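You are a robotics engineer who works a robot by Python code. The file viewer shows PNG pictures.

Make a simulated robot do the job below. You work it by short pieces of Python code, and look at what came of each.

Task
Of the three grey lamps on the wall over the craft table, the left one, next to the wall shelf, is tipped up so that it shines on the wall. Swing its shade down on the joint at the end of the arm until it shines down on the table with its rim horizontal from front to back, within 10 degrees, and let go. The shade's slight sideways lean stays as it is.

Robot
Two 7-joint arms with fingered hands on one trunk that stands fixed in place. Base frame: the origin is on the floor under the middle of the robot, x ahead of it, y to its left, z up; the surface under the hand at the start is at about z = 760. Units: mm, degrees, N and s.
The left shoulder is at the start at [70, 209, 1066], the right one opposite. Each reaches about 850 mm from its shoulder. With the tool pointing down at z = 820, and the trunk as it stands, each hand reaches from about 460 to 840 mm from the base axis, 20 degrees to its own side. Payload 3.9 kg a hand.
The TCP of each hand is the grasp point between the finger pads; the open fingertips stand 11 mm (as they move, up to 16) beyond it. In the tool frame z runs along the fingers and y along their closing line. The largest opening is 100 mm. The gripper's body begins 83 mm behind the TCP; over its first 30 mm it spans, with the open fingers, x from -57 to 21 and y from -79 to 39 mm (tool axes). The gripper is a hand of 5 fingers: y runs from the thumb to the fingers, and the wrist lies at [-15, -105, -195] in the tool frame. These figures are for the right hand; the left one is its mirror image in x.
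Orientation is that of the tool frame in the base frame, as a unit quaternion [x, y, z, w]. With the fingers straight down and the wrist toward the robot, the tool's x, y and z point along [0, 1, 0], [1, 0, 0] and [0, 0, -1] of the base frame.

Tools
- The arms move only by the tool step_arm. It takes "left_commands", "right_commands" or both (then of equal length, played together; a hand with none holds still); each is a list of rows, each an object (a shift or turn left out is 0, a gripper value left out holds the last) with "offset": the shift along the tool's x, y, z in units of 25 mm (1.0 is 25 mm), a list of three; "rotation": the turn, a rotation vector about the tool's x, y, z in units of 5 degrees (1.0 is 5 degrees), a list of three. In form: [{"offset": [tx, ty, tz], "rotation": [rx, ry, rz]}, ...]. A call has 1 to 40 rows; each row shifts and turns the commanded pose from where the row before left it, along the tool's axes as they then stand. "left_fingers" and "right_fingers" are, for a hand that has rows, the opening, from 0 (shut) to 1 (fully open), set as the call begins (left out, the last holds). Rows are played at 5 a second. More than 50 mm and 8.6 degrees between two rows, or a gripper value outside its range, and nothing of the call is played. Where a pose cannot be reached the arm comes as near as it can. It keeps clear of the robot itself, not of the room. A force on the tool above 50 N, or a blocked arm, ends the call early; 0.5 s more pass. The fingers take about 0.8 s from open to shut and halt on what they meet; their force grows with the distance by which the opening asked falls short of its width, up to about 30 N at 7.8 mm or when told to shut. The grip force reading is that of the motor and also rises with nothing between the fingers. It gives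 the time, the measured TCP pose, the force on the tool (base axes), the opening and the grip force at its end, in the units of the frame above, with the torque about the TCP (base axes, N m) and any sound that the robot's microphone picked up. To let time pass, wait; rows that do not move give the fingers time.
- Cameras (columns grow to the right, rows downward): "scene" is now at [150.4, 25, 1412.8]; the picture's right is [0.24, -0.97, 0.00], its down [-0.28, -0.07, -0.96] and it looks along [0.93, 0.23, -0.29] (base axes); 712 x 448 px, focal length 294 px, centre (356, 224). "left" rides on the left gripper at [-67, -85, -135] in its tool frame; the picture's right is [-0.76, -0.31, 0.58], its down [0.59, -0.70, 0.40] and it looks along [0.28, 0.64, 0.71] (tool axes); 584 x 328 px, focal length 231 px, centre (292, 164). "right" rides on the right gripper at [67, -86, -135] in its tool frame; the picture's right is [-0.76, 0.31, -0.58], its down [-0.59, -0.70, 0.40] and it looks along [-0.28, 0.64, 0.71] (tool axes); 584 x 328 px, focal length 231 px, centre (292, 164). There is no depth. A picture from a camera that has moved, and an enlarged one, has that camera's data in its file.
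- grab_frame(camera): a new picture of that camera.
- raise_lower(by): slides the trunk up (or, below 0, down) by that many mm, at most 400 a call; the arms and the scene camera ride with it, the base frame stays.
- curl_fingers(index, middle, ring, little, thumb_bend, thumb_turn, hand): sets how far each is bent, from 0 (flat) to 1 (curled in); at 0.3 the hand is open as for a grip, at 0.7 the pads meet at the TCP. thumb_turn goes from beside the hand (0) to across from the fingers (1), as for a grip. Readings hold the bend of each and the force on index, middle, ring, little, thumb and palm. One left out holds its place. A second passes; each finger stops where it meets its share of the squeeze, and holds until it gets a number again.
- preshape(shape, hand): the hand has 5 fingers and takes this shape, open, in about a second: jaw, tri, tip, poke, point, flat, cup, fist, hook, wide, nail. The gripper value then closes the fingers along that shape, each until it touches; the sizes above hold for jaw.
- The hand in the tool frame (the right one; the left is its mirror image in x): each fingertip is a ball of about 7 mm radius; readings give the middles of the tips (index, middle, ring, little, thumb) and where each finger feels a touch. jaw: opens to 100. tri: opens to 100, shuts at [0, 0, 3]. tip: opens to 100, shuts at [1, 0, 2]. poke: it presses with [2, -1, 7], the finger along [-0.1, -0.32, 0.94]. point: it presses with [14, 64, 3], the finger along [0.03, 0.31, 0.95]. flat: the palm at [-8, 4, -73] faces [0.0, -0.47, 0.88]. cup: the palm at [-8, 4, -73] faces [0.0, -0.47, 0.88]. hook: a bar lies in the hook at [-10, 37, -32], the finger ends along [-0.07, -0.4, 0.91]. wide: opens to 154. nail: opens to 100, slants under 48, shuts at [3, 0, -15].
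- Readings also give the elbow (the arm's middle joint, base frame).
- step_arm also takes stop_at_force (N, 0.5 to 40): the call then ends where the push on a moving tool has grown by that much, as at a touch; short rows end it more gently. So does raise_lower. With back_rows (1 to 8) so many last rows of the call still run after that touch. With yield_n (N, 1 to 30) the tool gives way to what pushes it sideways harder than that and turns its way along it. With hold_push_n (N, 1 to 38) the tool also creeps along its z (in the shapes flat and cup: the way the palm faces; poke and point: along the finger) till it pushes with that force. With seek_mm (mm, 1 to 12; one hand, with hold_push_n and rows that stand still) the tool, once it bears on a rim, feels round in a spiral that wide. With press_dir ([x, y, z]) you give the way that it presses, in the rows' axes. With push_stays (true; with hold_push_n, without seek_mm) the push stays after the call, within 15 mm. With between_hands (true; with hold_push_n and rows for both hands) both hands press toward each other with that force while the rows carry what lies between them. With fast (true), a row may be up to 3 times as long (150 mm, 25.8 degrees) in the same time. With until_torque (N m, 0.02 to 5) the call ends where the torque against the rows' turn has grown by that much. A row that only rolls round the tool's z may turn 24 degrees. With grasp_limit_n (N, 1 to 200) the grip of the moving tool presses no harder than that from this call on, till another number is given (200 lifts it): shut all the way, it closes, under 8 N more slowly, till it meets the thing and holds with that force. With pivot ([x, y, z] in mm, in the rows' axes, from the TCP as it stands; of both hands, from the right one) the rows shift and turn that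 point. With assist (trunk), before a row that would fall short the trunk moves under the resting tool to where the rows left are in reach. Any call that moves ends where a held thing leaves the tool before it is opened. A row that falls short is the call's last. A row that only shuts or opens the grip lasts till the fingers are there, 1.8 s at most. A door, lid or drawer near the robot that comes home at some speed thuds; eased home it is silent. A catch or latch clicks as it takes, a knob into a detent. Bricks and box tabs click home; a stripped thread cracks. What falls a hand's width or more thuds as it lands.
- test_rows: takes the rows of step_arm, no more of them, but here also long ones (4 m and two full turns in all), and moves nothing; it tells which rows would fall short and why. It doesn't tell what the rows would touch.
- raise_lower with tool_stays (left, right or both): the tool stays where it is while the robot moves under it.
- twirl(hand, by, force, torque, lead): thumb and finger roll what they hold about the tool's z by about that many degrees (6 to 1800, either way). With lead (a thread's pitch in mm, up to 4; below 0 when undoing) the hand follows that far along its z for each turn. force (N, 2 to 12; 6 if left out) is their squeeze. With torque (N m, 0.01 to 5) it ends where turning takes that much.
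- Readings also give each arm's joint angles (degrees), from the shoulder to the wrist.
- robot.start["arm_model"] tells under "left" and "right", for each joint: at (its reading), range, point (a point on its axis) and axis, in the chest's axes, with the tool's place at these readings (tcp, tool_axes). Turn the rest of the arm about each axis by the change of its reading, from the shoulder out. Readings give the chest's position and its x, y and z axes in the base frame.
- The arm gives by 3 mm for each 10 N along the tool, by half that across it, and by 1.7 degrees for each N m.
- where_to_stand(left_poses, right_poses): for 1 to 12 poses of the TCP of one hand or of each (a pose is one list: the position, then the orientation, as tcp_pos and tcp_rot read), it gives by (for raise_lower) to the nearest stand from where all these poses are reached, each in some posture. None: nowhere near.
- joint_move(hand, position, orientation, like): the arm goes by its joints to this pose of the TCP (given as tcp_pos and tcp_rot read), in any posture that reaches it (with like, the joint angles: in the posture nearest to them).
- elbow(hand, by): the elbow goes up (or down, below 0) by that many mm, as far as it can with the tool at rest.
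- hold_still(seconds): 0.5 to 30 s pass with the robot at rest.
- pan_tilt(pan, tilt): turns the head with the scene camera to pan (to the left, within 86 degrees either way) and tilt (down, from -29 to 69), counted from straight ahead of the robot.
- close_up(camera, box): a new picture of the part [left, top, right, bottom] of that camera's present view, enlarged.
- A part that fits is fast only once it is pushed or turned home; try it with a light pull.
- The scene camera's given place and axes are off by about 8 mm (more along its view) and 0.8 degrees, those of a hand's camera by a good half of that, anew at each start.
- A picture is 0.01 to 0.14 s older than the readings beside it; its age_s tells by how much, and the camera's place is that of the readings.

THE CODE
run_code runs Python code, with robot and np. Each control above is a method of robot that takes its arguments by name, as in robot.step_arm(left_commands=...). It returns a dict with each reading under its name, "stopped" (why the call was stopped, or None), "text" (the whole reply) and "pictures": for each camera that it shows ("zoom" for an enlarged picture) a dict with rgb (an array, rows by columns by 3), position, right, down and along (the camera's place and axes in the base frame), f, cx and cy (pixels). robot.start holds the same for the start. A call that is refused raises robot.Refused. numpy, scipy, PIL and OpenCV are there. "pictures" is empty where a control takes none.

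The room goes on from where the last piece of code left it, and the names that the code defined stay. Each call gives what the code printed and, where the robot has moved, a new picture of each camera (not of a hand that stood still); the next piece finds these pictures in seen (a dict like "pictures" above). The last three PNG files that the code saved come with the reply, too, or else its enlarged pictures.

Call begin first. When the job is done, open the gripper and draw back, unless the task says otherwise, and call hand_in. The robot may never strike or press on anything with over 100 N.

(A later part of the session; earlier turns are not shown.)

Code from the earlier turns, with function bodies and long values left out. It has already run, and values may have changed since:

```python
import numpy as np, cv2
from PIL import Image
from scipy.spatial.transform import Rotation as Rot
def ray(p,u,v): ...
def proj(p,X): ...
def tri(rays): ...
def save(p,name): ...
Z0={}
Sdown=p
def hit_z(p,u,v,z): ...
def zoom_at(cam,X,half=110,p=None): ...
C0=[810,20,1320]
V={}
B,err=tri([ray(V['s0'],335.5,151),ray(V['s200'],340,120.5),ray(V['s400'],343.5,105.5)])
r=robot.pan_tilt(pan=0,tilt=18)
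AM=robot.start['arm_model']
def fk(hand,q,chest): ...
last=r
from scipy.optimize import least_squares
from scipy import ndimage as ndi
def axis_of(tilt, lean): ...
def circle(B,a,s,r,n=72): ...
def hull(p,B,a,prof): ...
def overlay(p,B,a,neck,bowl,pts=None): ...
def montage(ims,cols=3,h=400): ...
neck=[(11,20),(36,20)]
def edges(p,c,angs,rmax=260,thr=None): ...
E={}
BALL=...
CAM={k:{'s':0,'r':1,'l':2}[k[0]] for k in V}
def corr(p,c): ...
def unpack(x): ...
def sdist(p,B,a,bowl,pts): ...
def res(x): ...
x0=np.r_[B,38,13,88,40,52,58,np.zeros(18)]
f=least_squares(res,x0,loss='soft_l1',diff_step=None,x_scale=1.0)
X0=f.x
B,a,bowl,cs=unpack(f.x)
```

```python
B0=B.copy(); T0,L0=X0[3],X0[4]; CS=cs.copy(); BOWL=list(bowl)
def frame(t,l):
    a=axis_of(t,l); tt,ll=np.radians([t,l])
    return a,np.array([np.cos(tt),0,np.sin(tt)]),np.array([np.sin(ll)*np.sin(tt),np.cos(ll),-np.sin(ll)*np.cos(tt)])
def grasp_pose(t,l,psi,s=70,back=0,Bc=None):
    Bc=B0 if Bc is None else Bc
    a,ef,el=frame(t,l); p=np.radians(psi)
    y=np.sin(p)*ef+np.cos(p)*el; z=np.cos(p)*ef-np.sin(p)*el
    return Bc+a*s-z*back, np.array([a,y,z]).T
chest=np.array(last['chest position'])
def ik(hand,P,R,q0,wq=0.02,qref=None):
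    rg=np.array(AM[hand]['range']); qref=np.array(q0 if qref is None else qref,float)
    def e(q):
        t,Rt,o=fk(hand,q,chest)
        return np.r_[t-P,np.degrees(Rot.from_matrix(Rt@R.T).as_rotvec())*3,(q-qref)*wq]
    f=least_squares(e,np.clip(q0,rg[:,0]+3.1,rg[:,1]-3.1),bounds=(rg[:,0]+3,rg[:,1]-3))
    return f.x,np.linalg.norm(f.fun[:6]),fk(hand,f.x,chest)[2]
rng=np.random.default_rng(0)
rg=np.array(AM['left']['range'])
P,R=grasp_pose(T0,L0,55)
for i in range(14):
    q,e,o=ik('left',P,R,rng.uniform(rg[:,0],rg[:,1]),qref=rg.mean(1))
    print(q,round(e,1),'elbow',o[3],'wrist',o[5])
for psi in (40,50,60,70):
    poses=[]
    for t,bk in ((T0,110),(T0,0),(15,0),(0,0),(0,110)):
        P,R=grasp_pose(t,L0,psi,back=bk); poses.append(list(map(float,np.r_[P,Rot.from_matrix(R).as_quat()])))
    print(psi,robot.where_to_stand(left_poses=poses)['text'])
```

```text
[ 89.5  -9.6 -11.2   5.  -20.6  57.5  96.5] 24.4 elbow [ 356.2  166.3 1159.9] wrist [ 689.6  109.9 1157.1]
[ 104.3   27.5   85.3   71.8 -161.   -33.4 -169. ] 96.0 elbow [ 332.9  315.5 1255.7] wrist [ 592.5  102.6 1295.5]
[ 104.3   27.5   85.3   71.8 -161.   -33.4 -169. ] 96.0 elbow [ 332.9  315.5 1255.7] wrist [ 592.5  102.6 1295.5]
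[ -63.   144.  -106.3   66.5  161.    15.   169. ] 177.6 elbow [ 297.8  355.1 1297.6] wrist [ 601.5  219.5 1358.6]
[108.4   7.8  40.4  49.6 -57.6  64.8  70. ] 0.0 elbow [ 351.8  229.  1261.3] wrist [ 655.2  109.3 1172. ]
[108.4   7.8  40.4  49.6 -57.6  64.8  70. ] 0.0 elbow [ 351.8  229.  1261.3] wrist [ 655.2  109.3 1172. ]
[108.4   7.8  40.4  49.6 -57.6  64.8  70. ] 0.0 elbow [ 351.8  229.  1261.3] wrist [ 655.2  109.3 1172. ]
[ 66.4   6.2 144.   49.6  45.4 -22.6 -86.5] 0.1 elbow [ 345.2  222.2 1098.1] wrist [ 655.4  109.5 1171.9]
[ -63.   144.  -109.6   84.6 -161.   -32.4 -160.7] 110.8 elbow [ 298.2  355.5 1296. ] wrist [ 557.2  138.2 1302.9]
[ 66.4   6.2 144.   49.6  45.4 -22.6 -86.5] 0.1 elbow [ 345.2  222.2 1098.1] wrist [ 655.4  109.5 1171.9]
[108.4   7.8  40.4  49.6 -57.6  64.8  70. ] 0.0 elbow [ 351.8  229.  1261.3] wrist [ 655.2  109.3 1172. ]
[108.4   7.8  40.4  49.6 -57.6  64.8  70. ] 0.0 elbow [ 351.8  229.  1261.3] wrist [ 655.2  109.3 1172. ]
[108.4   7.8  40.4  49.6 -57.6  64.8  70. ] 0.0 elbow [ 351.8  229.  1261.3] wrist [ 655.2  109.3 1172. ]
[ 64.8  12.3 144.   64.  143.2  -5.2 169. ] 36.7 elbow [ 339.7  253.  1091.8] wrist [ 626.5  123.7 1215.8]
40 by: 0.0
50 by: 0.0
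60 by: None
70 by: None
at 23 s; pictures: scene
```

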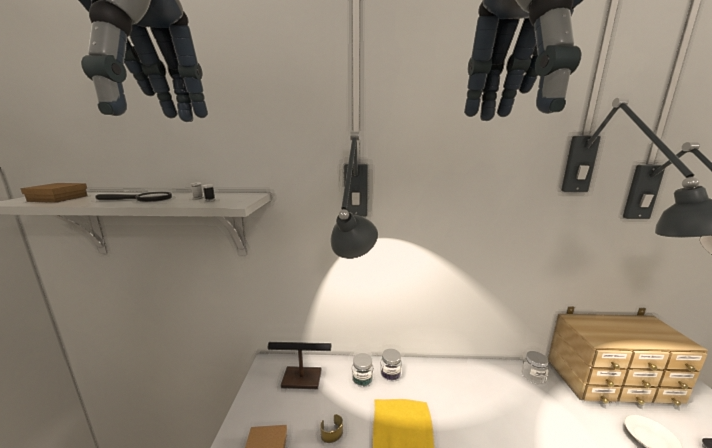

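```python
for psi in (30,40,48):
    print('psi',psi)
    P,R=grasp_pose(T0,L0,psi)
    sols=[]
    for i in range(25):
        q,e,o=ik('left',P,R,rng.uniform(rg[:,0],rg[:,1]),qref=rg.mean(1))
        if e<1 and not any(np.abs(q-s).max()<5 for s in sols): sols.append(q)
    for q0 in sols:
        print(' branch')
        for seq in ([(T0,0),(T0,60),(T0,120)],[(22,0),(11,0),(0,0),(-4,0),(-4,60),(-4,120)]):
            q=q0
            for t,bk in seq:
                P,R=grasp_pose(t,L0,psi,back=bk); q,e,o=ik('left',P,R,q)
                print('  ',round(t),bk,q,round(e,1),o[3],o[5])
```

```text
-4 60 [  53.5    5.9  139.2   92.1  161.   -80.6 -169. ] 64.7 [ 316.7  219.1 1038. ] [ 500.7    1.  1219.6]
   -4 120 [  45.4   12.8  139.7  107.4  161.   -84.4 -169. ] 71.9 [ 290.5  253.6 1007.5] [ 450.4   29.  1203.4]
 branch
   34 0 [109.1   2.2  47.2  54.3 -29.   78.7  39. ] 0.0 [ 350.8  198.2 1267.3] [ 623.3   19.1 1177.6]
   34 60 [114.1   9.1  42.1  72.7 -34.5  92.1  37.6] 0.0 [ 342.9  234.7 1289.1] [ 584.1   48.3 1142.8]
   34 120 [117.4  13.4  36.5  86.1 -40.6 103.7  36.4] 0.0 [ 334.8  258.4 1301.4] [ 544.9   77.4 1107.9]
   22 0 [116.2   8.6  50.6  68.9 -17.3  75.3  30.1] 0.0 [ 338.4  228.9 1302.1] [ 587.    19.1 1209.6]
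   11 0 [121.2  13.   54.   77.2  -3.4  71.4  20.5] 0.0 [ 325.3  249.9 1324.9] [ 559.5   19.2 1245.7]
   0 0 [125.   16.   57.8  81.3  12.6  68.8   8.6] 0.0 [ 312.9  264.2 1341.6] [ 539.4   19.2 1286.4]
   -4 0 [126.2  16.8  59.1  81.9  18.8  68.3   3.7] 0.0 [ 308.9  267.5 1346.7] [ 534.    19.2 1302.1]
   -4 60 [133.   25.8  56.7  98.8  15.4  74.2   5.8] 0.0 [ 280.1  311.8 1364. ] [ 481.7   48.3 1298.5]
   -4 120 [139.6  34.4  54.1 113.4  12.9  79.    6.2] 0.0 [ 247.4  351.9 1371.7] [ 429.4   77.4 1294.9]
 branch
   34 0 [ 119.6  -20.     3.3   54.2 -129.2  -73.2  -75.4] 0.0 [ 320.8  108.5 1299.5] [ 623.3   19.2 1177.6]
   34 60 [ 126.   -18.8    4.6   72.6 -127.8  -86.1  -63.4] 0.0 [ 308.7  113.5 1327.7] [ 584.1   48.3 1142.7]
   34 120 [ 128.8  -17.1    5.1   86.  -125.4  -98.2  -53.1] 0.0 [ 303.8  121.5 1340.8] [ 544.9   77.4 1107.8]
   22 0 [ 131.8  -20.     7.4   68.9 -127.4  -63.6  -80.9] 0.0 [ 291.8  106.6 1349.4] [ 587.    19.2 1209.5]
   11 0 [ 141.   -19.1   10.7   77.2 -124.1  -51.6  -90.6] 0.0 [ 264.2  109.3 1383.6] [ 559.5   19.2 1245.6]
   0 0 [ 148.4  -17.9   12.9   81.3 -114.8  -38.5 -106.8] 0.0 [ 238.4  113.6 1408.3] [ 539.4   19.2 1286.3]
   -4 0 [ 150.6  -17.6   13.4   81.9 -108.3  -34.1 -115.6] 0.0 [ 230.2  115.2 1415.1] [ 534.    19.1 1302. ]
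   -4 60 [ 160.5  -12.    17.    98.8 -117.5  -39.2 -105.2] 0.0 [ 191.7  140.3 1446.1] [ 481.7   48.3 1298.4]
   -4 120 [ 167.    -0.3   21.8  113.4 -121.4  -48.3 -103.8] 0.0 [ 163.   196.  1466.1] [ 429.4   77.4 1294.8]
psi 40
 branch
   34 0 [  84.6   14.5   96.7   55.4  139.5  -55.7 -117.5] 0.0 [ 356.8  252.5 1168. ] [ 632.2   56.4 1172.3]
   34 60 [  79.7   26.3   97.2   71.5  140.4  -60.8 -118.4] 0.0 [ 339.1  309.8 1146.9] [ 599.2   93.8 1139.1]
   34 120 [  75.2   36.2   96.9   83.1  139.2  -64.8 -116.4] 0.0 [ 313.9  355.1 1131.2] [ 566.1  131.2 1105.8]
   22 0 [  84.4   21.4  100.6   70.6  161.   -54.1 -139.3] 0.0 [ 349.4  286.9 1169.9] [ 594.6   56.3 1202.6]
   11 0 [  66.4   15.2  129.4   76.7  161.   -49.2 -169. ] 16.7 [ 339.3  262.1 1095.2] [ 574.4   50.5 1214.9]
   0 0 [  62.9   12.1  132.9   79.   161.   -54.6 -169. ] 48.2 [ 335.5  247.6 1079.1] [ 561.9   34.2 1211.6]
   -4 0 [  61.6   10.3  134.4   79.6  161.   -57.4 -169. ] 59.5 [ 334.1  239.1 1073.3] [ 556.7   25.8 1212.2]
   -4 60 [  53.1   19.5  136.5   95.7  161.   -59.5 -169. ] 67.1 [ 307.   285.7 1041.7] [ 513.4   64.7 1193.1]
   -4 120 [  44.4   28.8  140.1  109.5  161.   -59.5 -169. ] 72.7 [ 270.7  330.9 1020.6] [ 469.4  106.1 1176.5]
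 branch
   34 0 [107.5   7.7  49.8  55.4 -42.5  71.2  47.3] 0.0 [ 352.4  224.8 1260.2] [ 632.2   56.4 1172.4]
   34 60 [110.8  16.4  46.   71.5 -48.4  82.   44.7] 0.0 [ 342.8  269.5 1272.5] [ 599.1   93.8 1139.2]
   34 120 [112.5  23.5  41.8  83.1 -55.3  90.7  42.8] 0.0 [ 331.1  305.6 1275.5] [ 566.   131.2 1105.9]
   22 0 [114.7  14.2  51.8  70.6 -28.7  66.   38.8] 0.0 [ 338.   256.7 1294.2] [ 594.6   56.4 1202.7]
   11 0 [120.7  18.2  53.2  79.6 -12.2  60.3  30.3] 0.0 [ 322.2  276.1 1319.9] [ 565.6   56.4 1237.5]
   0 0 [126.3  20.6  54.4  84.5   7.6  55.2  19.4] 0.0 [ 305.8  287.6 1342.3] [ 543.8   56.4 1277.2]
   -4 0 [128.2  21.1  54.8  85.3  15.6  53.7  14.7] 0.0 [ 300.   289.9 1349.8] [ 537.9   56.4 1292.5]
   -4 60 [134.1  31.3  52.2 100.8  10.8  58.2  15.8] 0.0 [ 269.4  338.6 1358.4] [ 491.4   93.8 1286.5]
   -4 120 [140.2  41.8  48.8 114.2   7.2  61.1  14.8] 0.0 [ 233.4  384.3 1355.3] [ 444.9  131.2 1280.4]
 branch
   34 0 [ 119.1  -20.    -4.2   55.4 -140.1  -72.   -63.4] 0.0 [ 323.1  112.2 1297.6] [ 632.2   56.4 1172.4]
   34 60 [ 124.1  -17.9   -2.8   71.5 -139.4  -85.2  -53.6] 0.0 [ 315.4  121.2 1321. ] [ 599.1   93.8 1139.1]
   34 120 [ 126.   -14.6   -2.1   83.1 -138.5  -97.6  -45.5] 0.0 [ 314.5  137.  1331.8] [ 566.1  131.3 1105.9]
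   22 0 [ 131.4  -20.     1.1   70.6 -142.6  -62.4  -66.3] 0.0 [ 294.   109.6 1348.2] [ 594.6   56.4 1202.6]
   11 0 [ 140.9  -20.     3.9   79.6 -144.4  -49.3  -70.6] 0.0 [ 264.6  108.2 1382.6] [ 565.6   56.4 1237.4]
   0 0 [ 148.9  -20.     5.5   84.5 -145.2  -33.2  -76.9] 0.0 [ 236.   107.5 1407.4] [ 543.8   56.4 1277.1]
   -4 0 [ 151.4  -20.     5.8   85.3 -144.6  -26.8  -80.3] 0.0 [ 226.5  107.3 1414.2] [ 537.9   56.4 1292.5]
   -4 60 [ 159.7  -12.6    9.6  100.8 -150.8  -34.7  -75.7] 0.0 [ 196.   140.9 1444.2] [ 491.4   93.8 1286.4]
   -4 120 [ 167.    -5.7    9.9  114.2 -155.8  -40.6  -72.9] 0.0 [ 164.2  174.9 1463.9] [ 444.9  131.2 1280.3]
psi 48
 branch
   34 0 [ 116.9  -20.   -11.3   53.5 -147.7  -72.4  -53.5] 0.0 [ 327.7  115.6 1289.2] [ 643.1   85.3 1171. ]
   34 60 [ 121.1  -17.5   -9.7   67.8 -147.3  -85.5  -45.3] 0.0 [ 323.1  126.8 1309.3] [ 615.7  128.6 1139.8]
   34 120 [ 122.6  -13.4   -9.    77.7 -147.1  -97.2  -38.6] 0.0 [ 324.3  146.2 1318.3] [ 588.3  171.8 1108.6]
   22 0 [ 129.5  -20.    -4.5   69.6 -153.5  -63.9  -54.3] 0.0 [ 299.6  112.3 1341.7] [ 605.1   85.3 1199.1]
   11 0 [ 139.2  -20.    -1.1   79.2 -159.1  -51.7  -54.9] 0.0 [ 270.9  110.7 1377.3] [ 575.2   85.3 1232. ]
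   0 0 [ 143.7   -0.2   19.7   84.8 -161.   -38.9  -85.4] 0.1 [ 264.3  197.5 1407.4] [ 552.1   85.1 1269.9]
   -4 0 [ 146.5   -1.2   18.7   85.9 -159.3  -33.   -87.1] 0.0 [ 253.5  193.3 1416.3] [ 545.7   85.3 1284.7]
   -4 60 [ 150.1   14.9   24.5   99.9 -161.   -39.8  -96.7] 0.0 [ 235.   271.  1422.4] [ 504.9  128.5 1276.8]
   -4 120 [ 150.8   35.    30.4  111.7 -161.   -43.8 -113. ] 0.0 [ 213.1  361.6 1392.7] [ 464.1  171.7 1268.9]
 branch
   34 0 [107.5   9.2  47.5  53.5 -51.5  66.3  57.9] 0.0 [ 352.   233.4 1258.9] [ 643.1   85.2 1171.1]
   34 60 [110.2  18.2  44.2  67.8 -57.2  75.4  55.2] 0.0 [ 341.6  279.1 1268.6] [ 615.7  128.5 1139.8]
   34 120 [111.6  25.8  40.6  77.7 -63.8  82.5  53.8] 0.0 [ 328.6  316.9 1269.4] [ 588.3  171.8 1108.6]
   22 0 [115.5  15.7  48.4  69.6 -37.5  59.4  50.9] 0.0 [ 335.7  265.5 1295.6] [ 605.    85.2 1199.2]
   11 0 [122.7  19.3  47.9  79.2 -20.6  51.8  44.6] 0.0 [ 317.3  282.9 1325.6] [ 575.2   85.2 1232. ]
   0 0 [130.5  20.2  45.8  84.8   0.4  43.5  37.5] 0.0 [ 296.   288.5 1356.2] [ 552.2   85.2 1270. ]
   -4 0 [133.5  19.9  44.6  85.9   9.4  40.3  34.3] 0.0 [ 287.6  287.4 1367.6] [ 545.7   85.2 1284.8]
   -4 60 [139.1  30.5  42.1  99.9   3.2  43.7  34.7] 0.0 [ 257.1  337.7 1372.7] [ 504.9  128.5 1276.9]
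   -4 120 [145.3  41.3  37.9 111.7  -1.3  45.1  33.3] 0.0 [ 220.5  385.3 1366.1] [ 464.1  171.8 1268.9]
 branch
   34 0 [  83.5   16.4   99.1   53.5  122.8  -46.5 -109.4] 0.0 [ 354.8  261.8 1163.9] [ 643.1   85.2 1171. ]
   34 60 [  78.9   27.9   99.5   67.8  123.7  -50.  -110.2] 0.0 [ 335.6  317.8 1144.5] [ 615.7  128.5 1139.8]
   34 120 [  74.7   37.8   99.2   77.7  122.3  -53.2 -107.5] 0.0 [ 309.6  362.  1131.2] [ 588.3  171.8 1108.5]
   22 0 [  86.8   24.5   96.4   69.6  151.1  -44.1 -131.7] 0.0 [ 345.6  301.2 1179.5] [ 605.1   85.2 1199.1]
   11 0 [  68.7   20.7  125.9   76.7  161.   -36.9 -169. ] 14.0 [ 336.7  288.3 1106.8] [ 583.5   82.8 1212.8]
   0 0 [  64.9   19.3  129.2   79.5  161.   -39.9 -169. ] 46.4 [ 332.5  282.4 1090. ] [ 572.7   74.1 1205. ]
   -4 0 [  63.5   18.4  130.6   80.6  161.   -41.5 -169. ] 58.1 [ 330.9  278.5 1083.5] [ 568.2   69.2 1202.9]
   -4 60 [  55.6   28.9  133.8   94.7  161.   -41.3 -169. ] 63.9 [ 299.6  329.4 1060.2] [ 530.6  116.7 1185.7]
   -4 120 [163.8 -20.   -8.3 109.5 161.  -43.8 -19. ] 19.6 [ 175.5  114.1 1444.8] [ 469.   187.4 1293.6]
at 23 s; pictures: none, as the robot has not moved
```

```python
PSI=42
qg=np.array([107.5,7.7,49.8,55.4,-42.5,71.2,47.3])
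P,R=grasp_pose(10,L0,20)
Pst=np.array([560,260,1280.])
q,e,o=ik('left',Pst,R,[130,35,50,105,-5,75,20]); print(q,e,o[3],o[5])
qs=q; Rst=R
qc=np.array(last['left_joint angles'])
for u in np.linspace(0,1,11):
    t,Rt,o=fk('left',qc+(qs-qc)*u,chest); print(round(u,1),t,o[5],o[3])
```

```text
[141.6  79.6  46.6 139.1 -20.2  86.5  -6. ] 0.011147599674246037 [ 132.8  488.2 1236.2] [ 345.3  225.2 1235.2]
0.0 [ 434.4  174.7 1557.3] [ 328.5  187.2 1752.1] [ 155.5  242.2 1466.8]
0.1 [ 484.2  141.7 1525.1] [ 381.9  212.1 1709.1] [ 166.   276.3 1456.9]
0.2 [ 527.8  114.  1500.2] [ 425.1  233.2 1656.8] [ 174.6  309.4 1442.8]
0.3 [ 565.3   95.1 1481.2] [ 456.5  249.5 1597.9] [ 180.7  341.1 1424.9]
0.4 [ 596.2   87.6 1465.6] [ 475.2  260.3 1535.3] [ 184.   370.8 1403.6]
0.5 [ 619.3   93.  1450.6] [ 481.   265.5 1472.1] [ 184.2  398.3 1379.3]
0.6 [ 633.   111.4 1432.8] [ 474.3  265.2 1411.4] [ 181.   423.  1352.8]
0.7 [ 635.6  141.2 1409.1] [ 455.9  260.1 1355.5] [ 174.2  444.6 1324.5]
0.8 [ 625.3  179.3 1376.6] [ 427.2  251.  1306.7] [ 163.9  462.9 1295.2]
0.9 [ 600.6  220.9 1333.7] [ 389.7  239.  1266.3] [ 150.   477.5 1265.6]
1.0 [ 560.  260. 1280.] [ 345.3  225.2 1235.2] [ 132.8  488.2 1236.2]
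at 23 s; pictures: none, as the robot has not moved
```

```python
print('floor corner',hit_z(Sdown,148,283,0), hit_z(Sdown,35,440,0))
s0=robot.start['pictures']['scene']; sN=seen['scene']
print('shelf front right corner',tri([ray(corr(s0,CS[0]),331,164),ray(corr(sN,CS[0]),248,208)]))
def cur(hand,r=None):
    r=r or last
    return np.array(r[hand+'_tcp_pos'],float),Rot.from_quat(r[hand+'_tcp_rot']).as_matrix()
def rows_between(poses):
    rows=[]
    for (P0,R0),(P1,R1) in zip(poses[:-1],poses[1:]):
        rows.append({'offset':[float(v) for v in R0.T@(P1-P0)/25],'rotation':[float(v) for v in np.degrees(Rot.from_matrix(R0.T@R1).as_rotvec())/5]})
    return rows
def line(P0,R0,P1,R1,step=20,rstep=5):
    rv=Rot.from_matrix(R0.T@R1).as_rotvec()
    n=int(max(1,np.ceil(np.linalg.norm(P1-P0)/step),np.ceil(np.degrees(np.linalg.norm(rv))/rstep)))
    return [(P0+(P1-P0)*k/n,R0@Rot.from_rotvec(rv*k/n).as_matrix()) for k in range(n+1)]
def show(r,h):
    print(h,'stopped:',r['stopped'],'| pos',r[h+'_tcp_pos'],'F',r[h+'_ft_force'],'T',r[h+'_torque'],'gap',r[h+'_finger_gap'],'grip',r[h+'_grasp_force'],'\n  ff',r[h+'_finger forces'],'q',r[h+'_joint angles'],'elbow',r[h+'_elbow'],'chest',r['chest position'])
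    for l in r['text'].split('\n'):
        if any(w in l.lower() for w in ('sound','touch','short','heard')): print('  >>',l)
def go(hand,P1,R1=None,step=20,rstep=5,test=False,**kw):
    global last
    P0,R0=cur(hand); R1=R0 if R1 is None else R1
    rows=rows_between(line(P0,R0,np.array(P1,float),R1,step,rstep))
    if test: print(robot.test_rows(**{hand+'_commands':rows})['text']); return
    last=robot.step_arm(**{hand+'_commands':rows},**kw); show(last,hand); return last
go('left',[400,310,1545],test=True)
q,e,o=ik('left',np.array([400,310,1545.]),cur('left')[1],qc); print(q,e)
q2,e,o=ik('left',np.array([580,310,1250.]),Rst,qs); print(q2,e)
for u in np.linspace(0,1,11):
    t,Rt,o=fk('left',q+(q2-q)*u,chest); print(round(u,1),t,o[5],o[3])
```

```text
floor corner [1048.4 1137.8    0. ] [ 348.4 1214.     0. ]
shelf front right corner (array([ 886. ,  281.8, 1355.5]), [1.6, 1.6])
every row is in reach
left fingertips at the last pose, as now bent (base frame): [[456.0, 306.0, 1545.0], [457.0, 323.0, 1541.0], [458.0, 340.0, 1545.0], [454.0, 355.0, 1566.0], [343.0, 309.0, 1542.0]]
[ 167.    33.    67.2   43.7   -5.2 -151.1   72.4] 0.01772761477197005
[138.7  87.6  43.6 134.1 -23.7  73.5  -1.7] 0.005358155799437401
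0.0 [ 400.  310. 1545.] [ 294.   322.6 1739.7] [ 140.4  342.5 1439.1]
0.1 [ 442.2  261.8 1514.9] [ 339.2  330.7 1699.1] [ 149.7  366.7 1421.4]
0.2 [ 481.1  219.3 1492.5] [ 379.1  337.2 1650.6] [ 156.7  389.5 1401.2]
0.3 [ 517.1  186.6 1476.3] [ 411.7  341.5 1595.3] [ 161.1  410.6 1379. ]
0.4 [ 549.7  166.7 1463.4] [ 435.4  343.  1535.1] [ 162.7  429.8 1355. ]
0.5 [ 578.3  161.7 1450.2] [ 449.2  341.  1472.3] [ 161.3  446.8 1329.8]
0.6 [ 601.3  172.2 1432.4] [ 452.2  335.2 1409.1] [ 156.8  461.7 1303.9]
0.7 [ 616.2  196.7 1406. ] [ 444.6  325.4 1348.4] [ 149.3  474.1 1277.6]
0.8 [ 619.9  231.8 1367.5] [ 426.8  311.8 1292.7] [ 138.7  484.  1251.6]
0.9 [ 609.   271.9 1315.3] [ 399.9  294.8 1244.3] [ 125.2  491.2 1226.1]
1.0 [ 580.  310. 1250.] [ 365.3  275.2 1205.2] [ 109.   495.7 1201.8]
at 23 s; pictures: scene
```

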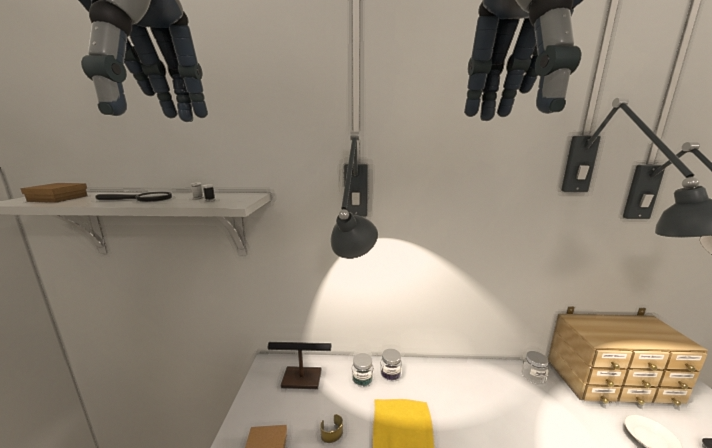

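```python
go('left',[400,310,1545])
last=robot.joint_move(hand='left',position=[580,310,1250],orientation=[float(v) for v in Rot.from_matrix(Rst).as_quat()],like=[float(v) for v in q2])
show(last,'left')
last=robot.preshape(shape='wide',hand='left'); print(last['text'])
```

```text
left stopped: None | pos [401.8, 309.1, 1543.5] F [0.4, -0.1, 0.0] T [-0.01, 0.03, 0.0] gap 99.7 grip 0.1 
  ff [0.1, 0.0, 0.0, 0.0, 0.1, 0.1] q [170.5, 31.1, 56.7, 43.7, -2.9, -144.1, 65.2] elbow [130.5, 337.5, 1442.8] chest [1.5, -0.4, 1191.6]
Traceback (most recent call last):
  File "code13", line 3, in <module>
    last=robot.joint_move(hand='left',position=[580,310,1250],orientation=[float(v) for v in Rot.from_matrix(Rst).as_quat()],like=[float(v) for v in q2])
Refused: it found no way there; nothing moved
at 26 s; pictures: scene, left
```

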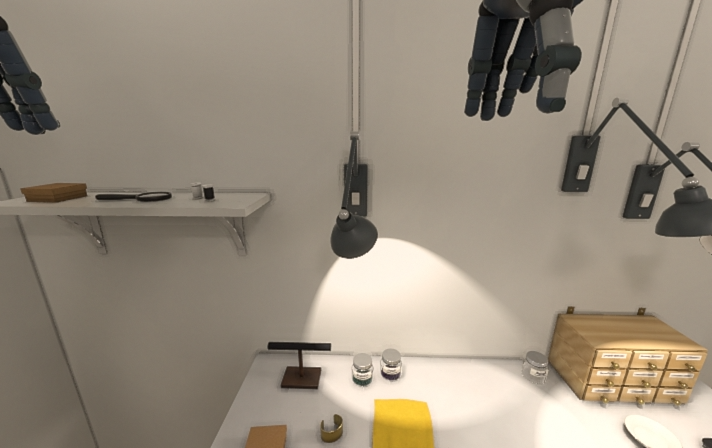

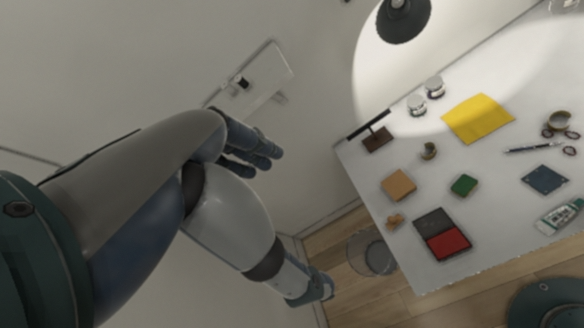

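```python
go('left',[450,330,1470])
qc=np.array(last['left_joint angles'])
q2,e,o=ik('left',np.array([600,270,1250.]),Rst,[130,55,50,115,-20,70,10]); print(q2,e)
for u in np.linspace(0,1,11):
    t,Rt,o=fk('left',qc+(q2-qc)*u,chest); print(round(u,1),t,o[5],o[3])
```

```text
left stopped: None | pos [448.8, 332.1, 1469.8] F [-0.5, 0.3, -0.1] T [0.0, -0.02, 0.01] gap 99.7 grip 0.2 
  ff [0.0, 0.0, 0.0, 0.1, 0.0, 0.0] q [162.5, 46.4, 68.3, 63.1, -22.6, -133.1, 64.5] elbow [144.9, 398.3, 1395.6] chest [1.2, -0.1, 1191.1]
[134.   74.5  46.5 131.2 -24.7  82.4   2.7] 0.004332669111843385
0.0 [ 450.   331.4 1472. ] [ 344.   344.  1666.7] [ 147.6  398.4 1396.8]
0.1 [ 487.9  266.8 1446.4] [ 377.8  334.9 1626.8] [ 155.3  409.1 1383.2]
0.2 [ 518.5  208.9 1430.2] [ 406.4  325.6 1582.3] [ 161.5  419.4 1368.8]
0.3 [ 543.6  162.3 1422.3] [ 429.   316.1 1534.2] [ 166.3  429.1 1353.8]
0.4 [ 565.2  131.  1419.6] [ 444.7  306.1 1483.8] [ 169.5  438.4 1338.3]
0.5 [ 584.9  117.5 1417.6] [ 453.1  295.6 1432.1] [ 171.2  447.  1322.6]
0.6 [ 602.7  122.6 1410.9] [ 453.9  284.6 1380.8] [ 171.3  455.  1306.7]
0.7 [ 617.2  144.9 1394. ] [ 447.1  273.  1331. ] [ 169.8  462.4 1290.9]
0.8 [ 624.8  180.7 1362.3] [ 433.   260.8 1284.3] [ 166.8  469.1 1275.2]
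0.9 [ 620.9  224.7 1313.9] [ 412.1  248.1 1242. ] [ 162.1  475.2 1259.8]
1.0 [ 600.  270. 1250.] [ 385.3  235.2 1205.2] [ 156.   480.5 1245. ]
at 27 s; pictures: scene, left
```

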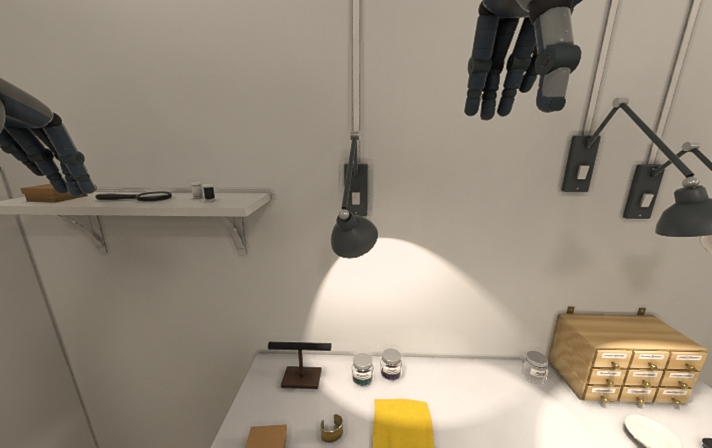

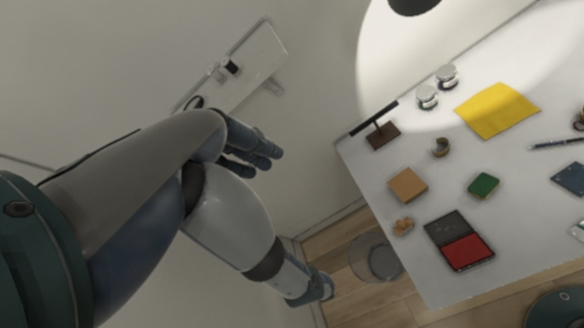

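```python
def jm(hand,q):
    global last
    t,Rt,o=fk(hand,q,np.array(last['chest position']))
    last=robot.joint_move(hand=hand,position=[float(v) for v in t],orientation=[float(v) for v in Rot.from_matrix(Rt).as_quat()],like=[float(v) for v in q]); show(last,hand)
w1=qc+(q2-qc)*0.33+[0,10,0,0,0,0,0]; w2=qc+(q2-qc)*0.72+[0,10,0,0,0,0,0]
for qa,qb in ((qc,w1),(w1,w2),(w2,q2)):
    print([tuple(np.round(fk('left',qa+(qb-qa)*u,chest)[0]).astype(int).tolist()) for u in np.linspace(0,1,5)])
for w in (w1,w2,q2): jm('left',w)
```

```text
[(450, 331, 1472), (481, 294, 1447), (507, 262, 1432), (531, 238, 1425), (552, 225, 1424)]
[(552, 225, 1424), (575, 204, 1426), (594, 200, 1424), (610, 212, 1414), (621, 238, 1391)]
[(621, 238, 1391), (625, 241, 1366), (623, 248, 1334), (615, 258, 1295), (600, 270, 1250)]
left stopped: None | pos [552.2, 224.6, 1423.3] F [0.0, 1.1, -1.0] T [0.01, 0.02, 0.0] gap 99.7 grip 0.1 
  ff [0.0, 0.0, 0.0, 0.0, 0.1, 0.1] q [169.6, -5.4, -36.4, 85.4, 111.3, -93.6, -7.3] elbow [142.6, 197.1, 1470.7] chest [1.5, -0.1, 1191.1]
Traceback (most recent call last):
  File "code15", line 9, in <module>
    for w in (w1,w2,q2): jm('left',w)
                         ~~^^^^^^^^^^
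  File "code15", line 5, in jm
    last=robot.joint_move(hand=hand,position=[float(v) for v in t],orientation=[float(v) for v in Rot.from_matrix(Rt).as_quat()],like=[float(v) for v in q]); show(last,hand)
Refused: it found no way there; nothing moved
at 31 s; pictures: scene, left
```

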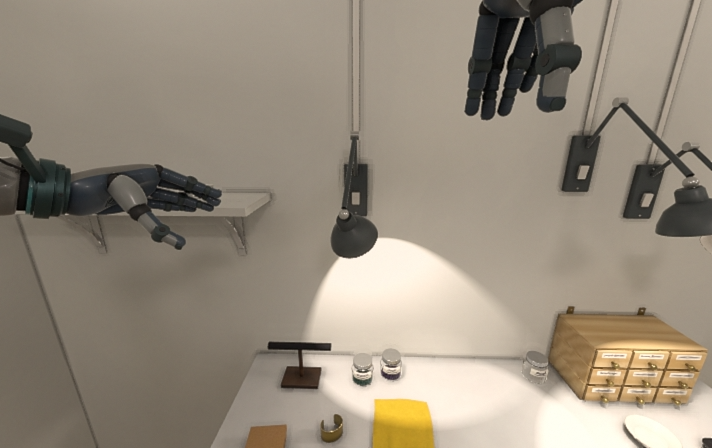

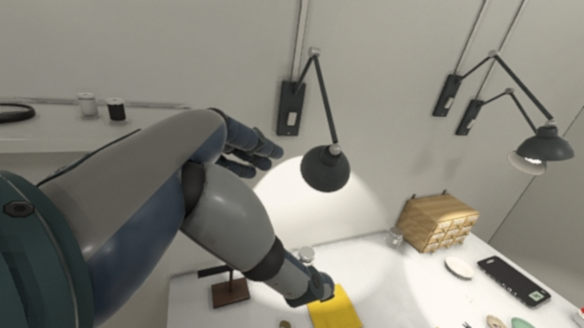

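```python
V['lA']=zoom_at('left',C0,100); LA=seen['left']
LAfull=robot.close_up(camera='left',box=[230,30,400,200])['pictures']['zoom']
def test_seq(hand,poses,step=30,rstep=8):
    pl=[cur(hand)]
    for P,R in poses: pl+=line(*pl[-1],P,R,step,rstep)[1:]
    rows=rows_between(pl); print(len(rows),'rows')
    print(robot.test_rows(**{hand+'_commands':rows})['text'])
test_seq('left',[(np.array([600,270,1250.]),Rst)])
test_seq('left',[grasp_pose(T0,L0,PSI,back=150),grasp_pose(T0,L0,PSI),grasp_pose(17,L0,PSI),grasp_pose(0,L0,PSI)],step=45)
```

```text
11 rows
left hand would fall short: row 8, 9, 10, 11 (row 8: joint 1, 5 at its end (1 is at the shoulder); short by 16.0 mm and 8.0 degrees; another posture of the arm reaches the last pose; with assist the robot looks for a place from which the rows are in reach)
left fingertips at the last pose, as now bent (base frame): [[619.0, 322.0, 1247.0], [626.0, 318.0, 1232.0], [626.0, 316.0, 1214.0], [608.0, 316.0, 1195.0], [580.0, 216.0, 1261.0]]
20 rows
left hand would fall short: row 18, 19, 20 (row 18: joint 5, 7 at its end (1 is at the shoulder); short by 5.0 mm and 4.0 degrees; another posture of the arm reaches the last pose; with assist the robot looks for a place from which the rows are in reach)
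left fingertips at the last pose, as now bent (base frame): [[797.0, 58.0, 1299.0], [801.0, 52.0, 1283.0], [798.0, 52.0, 1265.0], [780.0, 59.0, 1248.0], [723.0, -27.0, 1314.0]]
at 31 s; pictures: scene, 056_zoom.png, 057_zoom.png
```

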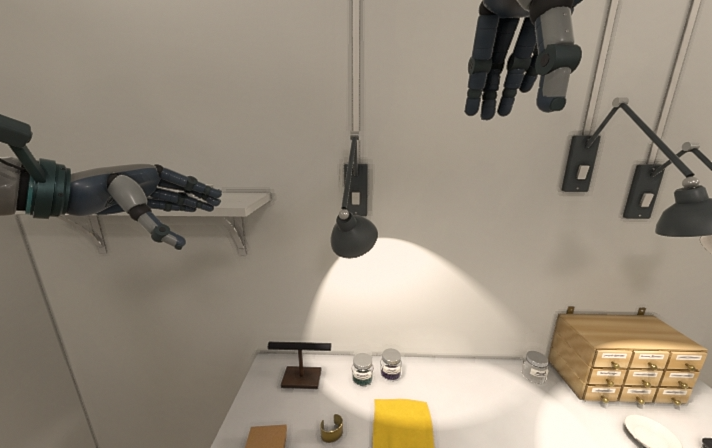

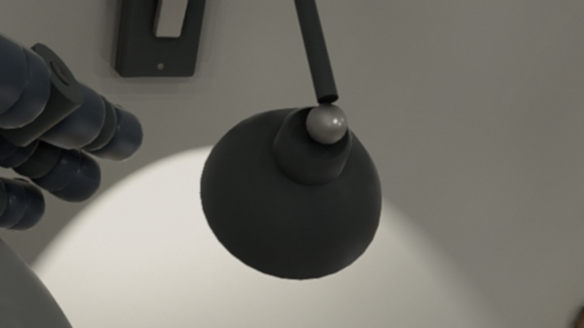

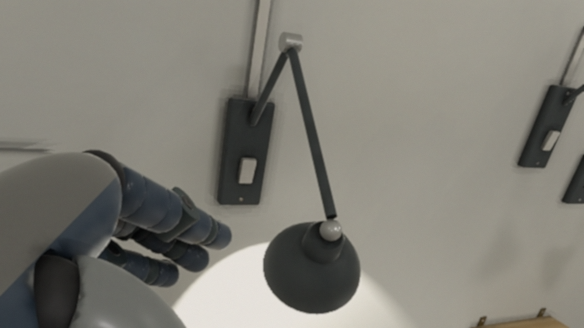

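```python
last=robot.elbow(hand='left',by=-120); show(last,'left'); print(last['text'][:300])
```

```text
left stopped: None | pos [551.6, 225.0, 1423.8] F [-0.9, 0.7, 0.1] T [-0.03, 0.0, 0.04] gap 99.7 grip 0.2 
  ff [0.0, 0.0, 0.1, 0.0, 0.1, 0.0] q [156.3, -17.8, -56.4, 85.3, 140.8, -115.1, 3.6] elbow [198.6, 142.5, 1443.3] chest [0.4, 0.7, 1192.4]
t: 32.0
left_tcp_pos: [551.6, 225.0, 1423.8]
left_tcp_rot: [0.682, 0.575, -0.214, 0.398]
left_ft_force: [-0.9, 0.7, 0.1]
left_torque: [-0.03, 0.0, 0.04]
left_finger_gap: 99.7
left_grasp_force: 0.2
left_shape: jaw
left_bend: [0.3, 0.3, 0.3, 0.3, 0.3, 0.98]
left_finger forces: [0.0, 0.0, 0.1, 0.0, 0.1
at 32 s; pictures: scene
```

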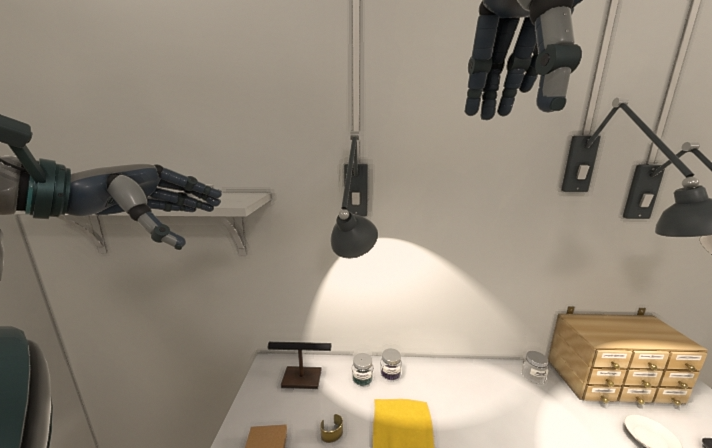

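```python
P0,R0=cur('left')
Rm=R0@Rot.from_rotvec(Rot.from_matrix(R0.T@Rst).as_rotvec()*0.4).as_matrix()
go('left',[620,330,1200],Rm,test=True)
go('left',[620,330,1200],Rm)
```

```text
every row is in reach
left fingertips at the last pose, as now bent (base frame): [[666.0, 355.0, 1220.0], [672.0, 358.0, 1203.0], [672.0, 367.0, 1188.0], [659.0, 387.0, 1178.0], [574.0, 300.0, 1185.0]]
left stopped: None | pos [619.4, 331.2, 1200.2] F [-0.3, -0.3, 0.4] T [0.03, -0.01, -0.02] gap 99.7 grip 0.1 
  ff [0.1, 0.0, 0.0, 0.0, 0.1, 0.0] q [147.3, 7.4, -35.2, 104.7, 148.8, -88.1, -40.0] elbow [245.5, 261.8, 1417.7] chest [0.5, 0.3, 1192.4]
at 36 s; pictures: scene, left
```

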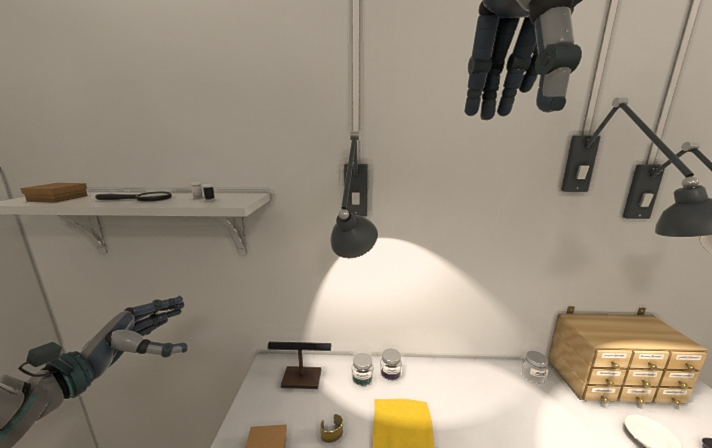

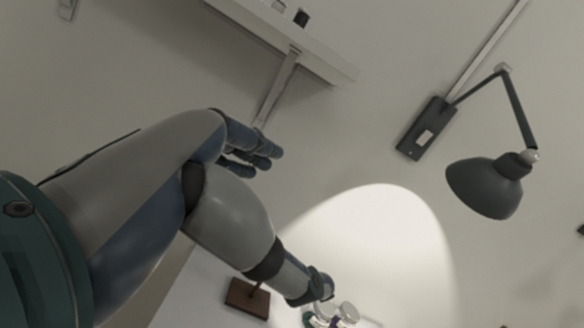

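```python
V['lB']=zoom_at('left',C0,100); LB=seen['left']
LBfull=robot.close_up(camera='left',box=[370,40,584,230])['pictures']['zoom']
chest=np.array(last['chest position'])
qc=np.array(last['left_joint angles'])
def pathinfo(hand,qa,qb):
    T=np.array([fk(hand,qa+(qb-qa)*u,chest)[0] for u in np.linspace(0,1,41)])
    A,Bb=T[0],T[-1]; d=Bb-A; s=np.clip((T-A)@d/max(d@d,1e-6),0,1)
    dev=np.linalg.norm(T-(A+np.outer(s,d)),axis=1).max()
    print('dev',round(dev),'sink',round(min(A[2],Bb[2])-T[:,2].min()),'lamp dist',round(np.linalg.norm(T-np.array([790,20,1320]),axis=1).min()),'xmax',round(T[:,0].max()),'zmin',round(T[:,2].min()))
for Pt in ([600,270,1250],[620,330,1100],[620,300,1050]):
  for qr in ([130,55,50,115,-20,70,10],[140,30,10,105,10,60,10]):
    qq,e,o=ik('left',np.array(Pt,float),Rst,qr); print(Pt,qq,round(e,1)); pathinfo('left',qc,qq)
```

```text
[600, 270, 1250] [133.9  74.2  46.4 131.  -24.8  82.5   2.9] 0.0
dev 330 sink 269 lamp dist 308 xmax 620 zmin 933
[600, 270, 1250] [163.1  47.6  11.2 131.  -17.5  81.2  31. ] 0.0
dev 233 sink 220 lamp dist 322 xmax 620 zmin 982
[620, 330, 1100] [116.2  73.1  37.  118.7 -49.6  79.4  27.1] 0.0
dev 292 sink 253 lamp dist 374 xmax 628 zmin 847
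[620, 330, 1100] [136.1  49.3   7.6 118.7 -43.6  90.   44.6] 0.0
dev 234 sink 216 lamp dist 374 xmax 626 zmin 884
[620, 300, 1050] [107.6  62.2  36.4 115.1 -54.5  91.8  29.7] 0.0
dev 268 sink 240 lamp dist 374 xmax 627 zmin 810
[620, 300, 1050] [123.8  37.4  10.1 115.1 -43.7 102.3  47.3] 0.0
dev 221 sink 192 lamp dist 374 xmax 627 zmin 858
at 36 s; pictures: 067_zoom.png, 068_zoom.png
```

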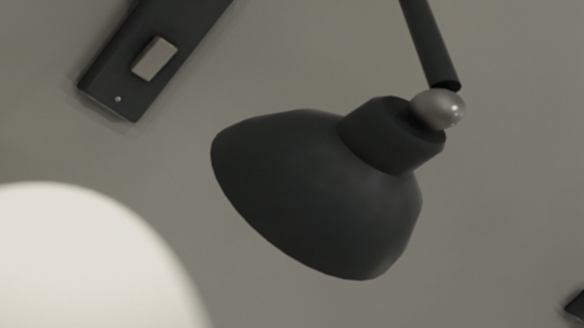

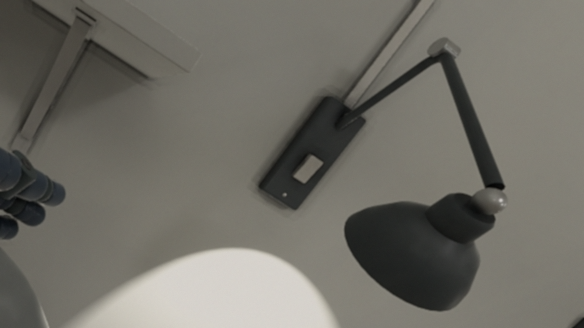

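```python
def desc(hand,q):
    t,Rt,o=fk(hand,np.array(q,float),chest); print(np.array(q),'tcp',t,'wrist',o[5],'elbow',o[3])
wa=np.array([135,62,55,90,80,-30,-40.]); wb=np.array([135,62,55,90,-20,35,15.])
for w in (qc,wa,wb): desc('left',w)
pathinfo('left',qc,wa); pathinfo('left',wa,wb)
qq,e,o=ik('left',np.array([640,250,1220.]),Rst,[125,50,50,105,-30,70,20]); desc('left',qq); pathinfo('left',wb,qq)
```

```text
[147.3   7.4 -35.2 104.7 148.8 -88.1 -40. ] tcp [ 619.6  331.6 1202. ] wrist [ 429.5  446.4 1202.6] elbow [ 244.1  263.  1417.9]
[135.  62.  55.  90.  80. -30. -40.] tcp [ 636.5  201.6 1447. ] wrist [ 512.1  348.7 1336.7] elbow [ 193.3  452.  1291.2]
[135.  62.  55.  90. -20.  35.  15.] tcp [ 714.6  331.9 1426.3] wrist [ 512.1  348.7 1336.7] elbow [ 193.3  452.  1291.2]
dev 169 sink 42 lamp dist 174 xmax 652 zmin 1160
dev 74 sink 54 lamp dist 232 xmax 722 zmin 1372
[128.4  61.7  44.9 122.5 -27.4  85.2  12.1] tcp [ 640.  250. 1220.] wrist [ 425.3  215.2 1175.2] elbow [ 205.1  452.8 1272.2]
dev 19 sink 0 lamp dist 274 xmax 715 zmin 1220
at 36 s; pictures: none, as the robot has not moved
```

```python
wa=np.array([112,70,52,98,100,-30,-50.]); wb=np.array([112,70,52,98,-20,35,15.])
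for w in (qc,wa,wb): desc('left',w)
pathinfo('left',qc,wa); pathinfo('left',wa,wb); pathinfo('left',wb,qq)
wa=np.array([125,60,40,98,100,-30,-50.]); wb=np.array([125,60,40,98,-20,35,15.])
for w in (qc,wa,wb): desc('left',w)
pathinfo('left',qc,wa); pathinfo('left',wa,wb); pathinfo('left',wb,qq)
```

```text
[147.3   7.4 -35.2 104.7 148.8 -88.1 -40. ] tcp [ 619.6  331.6 1202. ] wrist [ 429.5  446.4 1202.6] elbow [ 244.1  263.  1417.9]
[112.  70.  52.  98. 100. -30. -50.] tcp [ 675.2  251.8 1178.6] wrist [ 493.3  364.4 1119.2] elbow [ 189.1  471.8 1220.6]
[112.  70.  52.  98. -20.  35.  15.] tcp [ 714.3  348.3 1105.6] wrist [ 493.3  364.3 1119.3] elbow [ 189.1  471.8 1220.6]
dev 131 sink 105 lamp dist 280 xmax 675 zmin 1074
dev 85 sink 46 lamp dist 295 xmax 714 zmin 1060
dev 18 sink 0 lamp dist 292 xmax 714 zmin 1106
[147.3   7.4 -35.2 104.7 148.8 -88.1 -40. ] tcp [ 619.6  331.6 1202. ] wrist [ 429.5  446.4 1202.6] elbow [ 244.1  263.  1417.9]
[125.  60.  40.  98. 100. -30. -50.] tcp [ 676.4  185.1 1202.1] wrist [ 510.3  325.4 1156.8] elbow [ 215.1  449.  1265.9]
[125.  60.  40.  98. -20.  35.  15.] tcp [ 728.7  286.9 1146.7] wrist [ 510.3  325.3 1156.8] elbow [ 215.1  449.  1265.9]
dev 104 sink 101 lamp dist 233 xmax 676 zmin 1101
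dev 85 sink 57 lamp dist 233 xmax 729 zmin 1090
dev 14 sink 0 lamp dist 287 xmax 729 zmin 1147
at 36 s; pictures: none, as the robot has not moved
```

```python
wa=np.array([112,70,52,98,100,-30,-50.]); wb=np.array([112,70,52,98,-20,35,15.])
Pa,Ra,_=fk('left',wa,chest)
go('left',Pa,Ra,test=True)
go('left',Pa,Ra)
```

```text
every row is in reach
left fingertips at the last pose, as now bent (base frame): [[726.0, 273.0, 1166.0], [728.0, 262.0, 1153.0], [725.0, 257.0, 1136.0], [711.0, 265.0, 1116.0], [627.0, 229.0, 1198.0]]
left stopped: None | pos [677.6, 251.3, 1179.0] F [0.8, -1.1, 0.1] T [-0.01, 0.01, 0.01] gap 99.7 grip 0.1 
  ff [0.1, 0.0, 0.1, 0.0, 0.0, 0.1] q [138.5, 25.2, -6.5, 97.8, 145.5, -76.0, -18.7] elbow [263.8, 335.3, 1368.9] chest [0.7, 0.6, 1192.3]
at 39 s; pictures: scene, left
```

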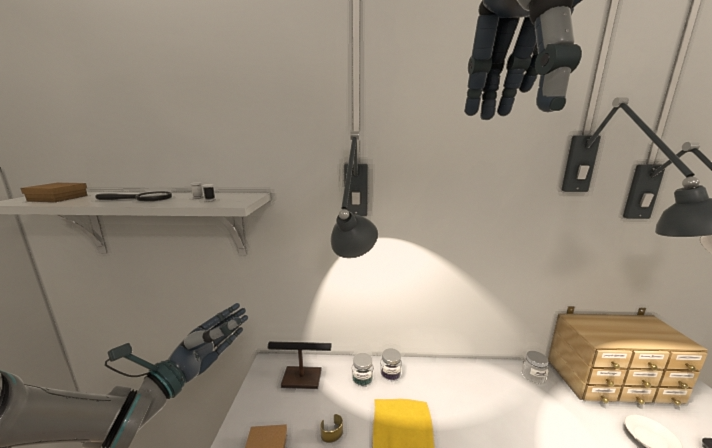

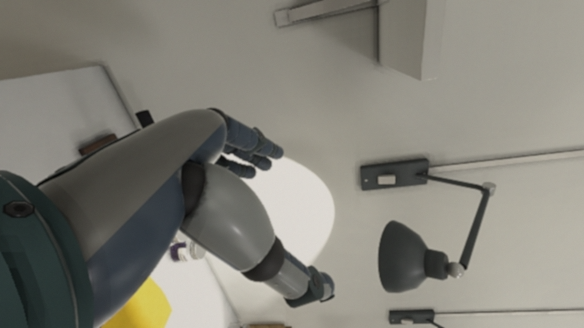

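```python
V['lC']=zoom_at('left',C0,100); LC=seen['left']
LCfull=robot.close_up(camera='left',box=[330,140,560,310])['pictures']['zoom']
last=robot.elbow(hand='left',by=-150); show(last,'left')
```

```text
left stopped: None | pos [677.8, 251.3, 1179.1] F [-0.3, 0.2, 0.5] T [0.02, 0.01, 0.01] gap 99.7 grip 0.0 
  ff [0.1, 0.1, 0.1, 0.0, 0.1, 0.0] q [114.0, 69.0, 49.7, 97.7, 101.8, -30.5, -50.3] elbow [194.4, 470.6, 1225.2] chest [0.6, 0.5, 1191.9]
at 41 s; pictures: scene, 073_zoom.png, 074_zoom.png
```

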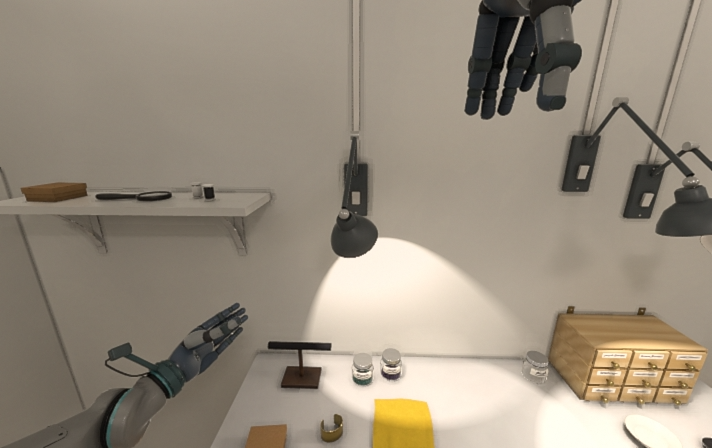

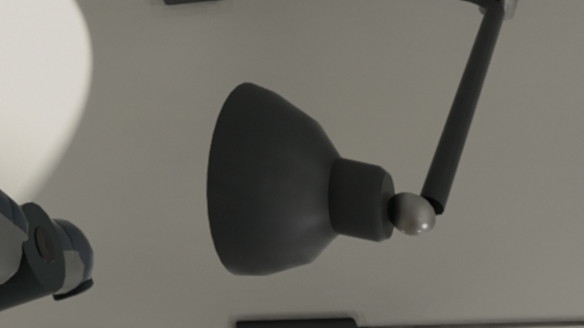

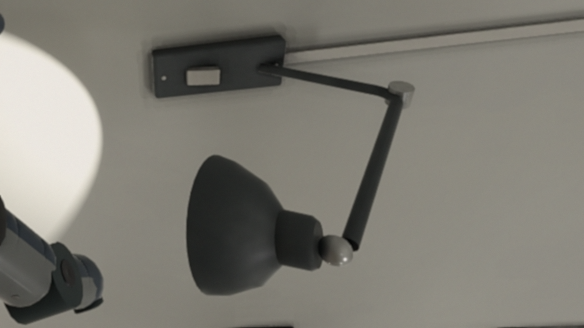

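```python
qc=np.array(last['left_joint angles']); chest=np.array(last['chest position'])
wb=np.array([112,70,50,98,0,25,10.]); desc('left',wb); pathinfo('left',qc,wb)
jm('left',wb)
```

```text
[112.  70.  50.  98.   0.  25.  10.] tcp [ 702.9  331.  1054.9] wrist [ 490.1  367.3 1106.7] elbow [ 188.9  472.2 1219.1]
dev 63 sink 10 lamp dist 293 xmax 703 zmin 1045
left stopped: None | pos [702.8, 330.2, 1056.1] F [0.0, 0.5, -0.2] T [0.01, 0.02, -0.02] gap 99.7 grip 0.0 
  ff [0.1, 0.0, 0.0, 0.1, 0.1, 0.0] q [112.4, 69.9, 49.8, 97.9, 0.8, 25.0, 9.3] elbow [188.9, 472.0, 1218.5] chest [0.5, 0.5, 1192.8]
at 44 s; pictures: scene, left
```

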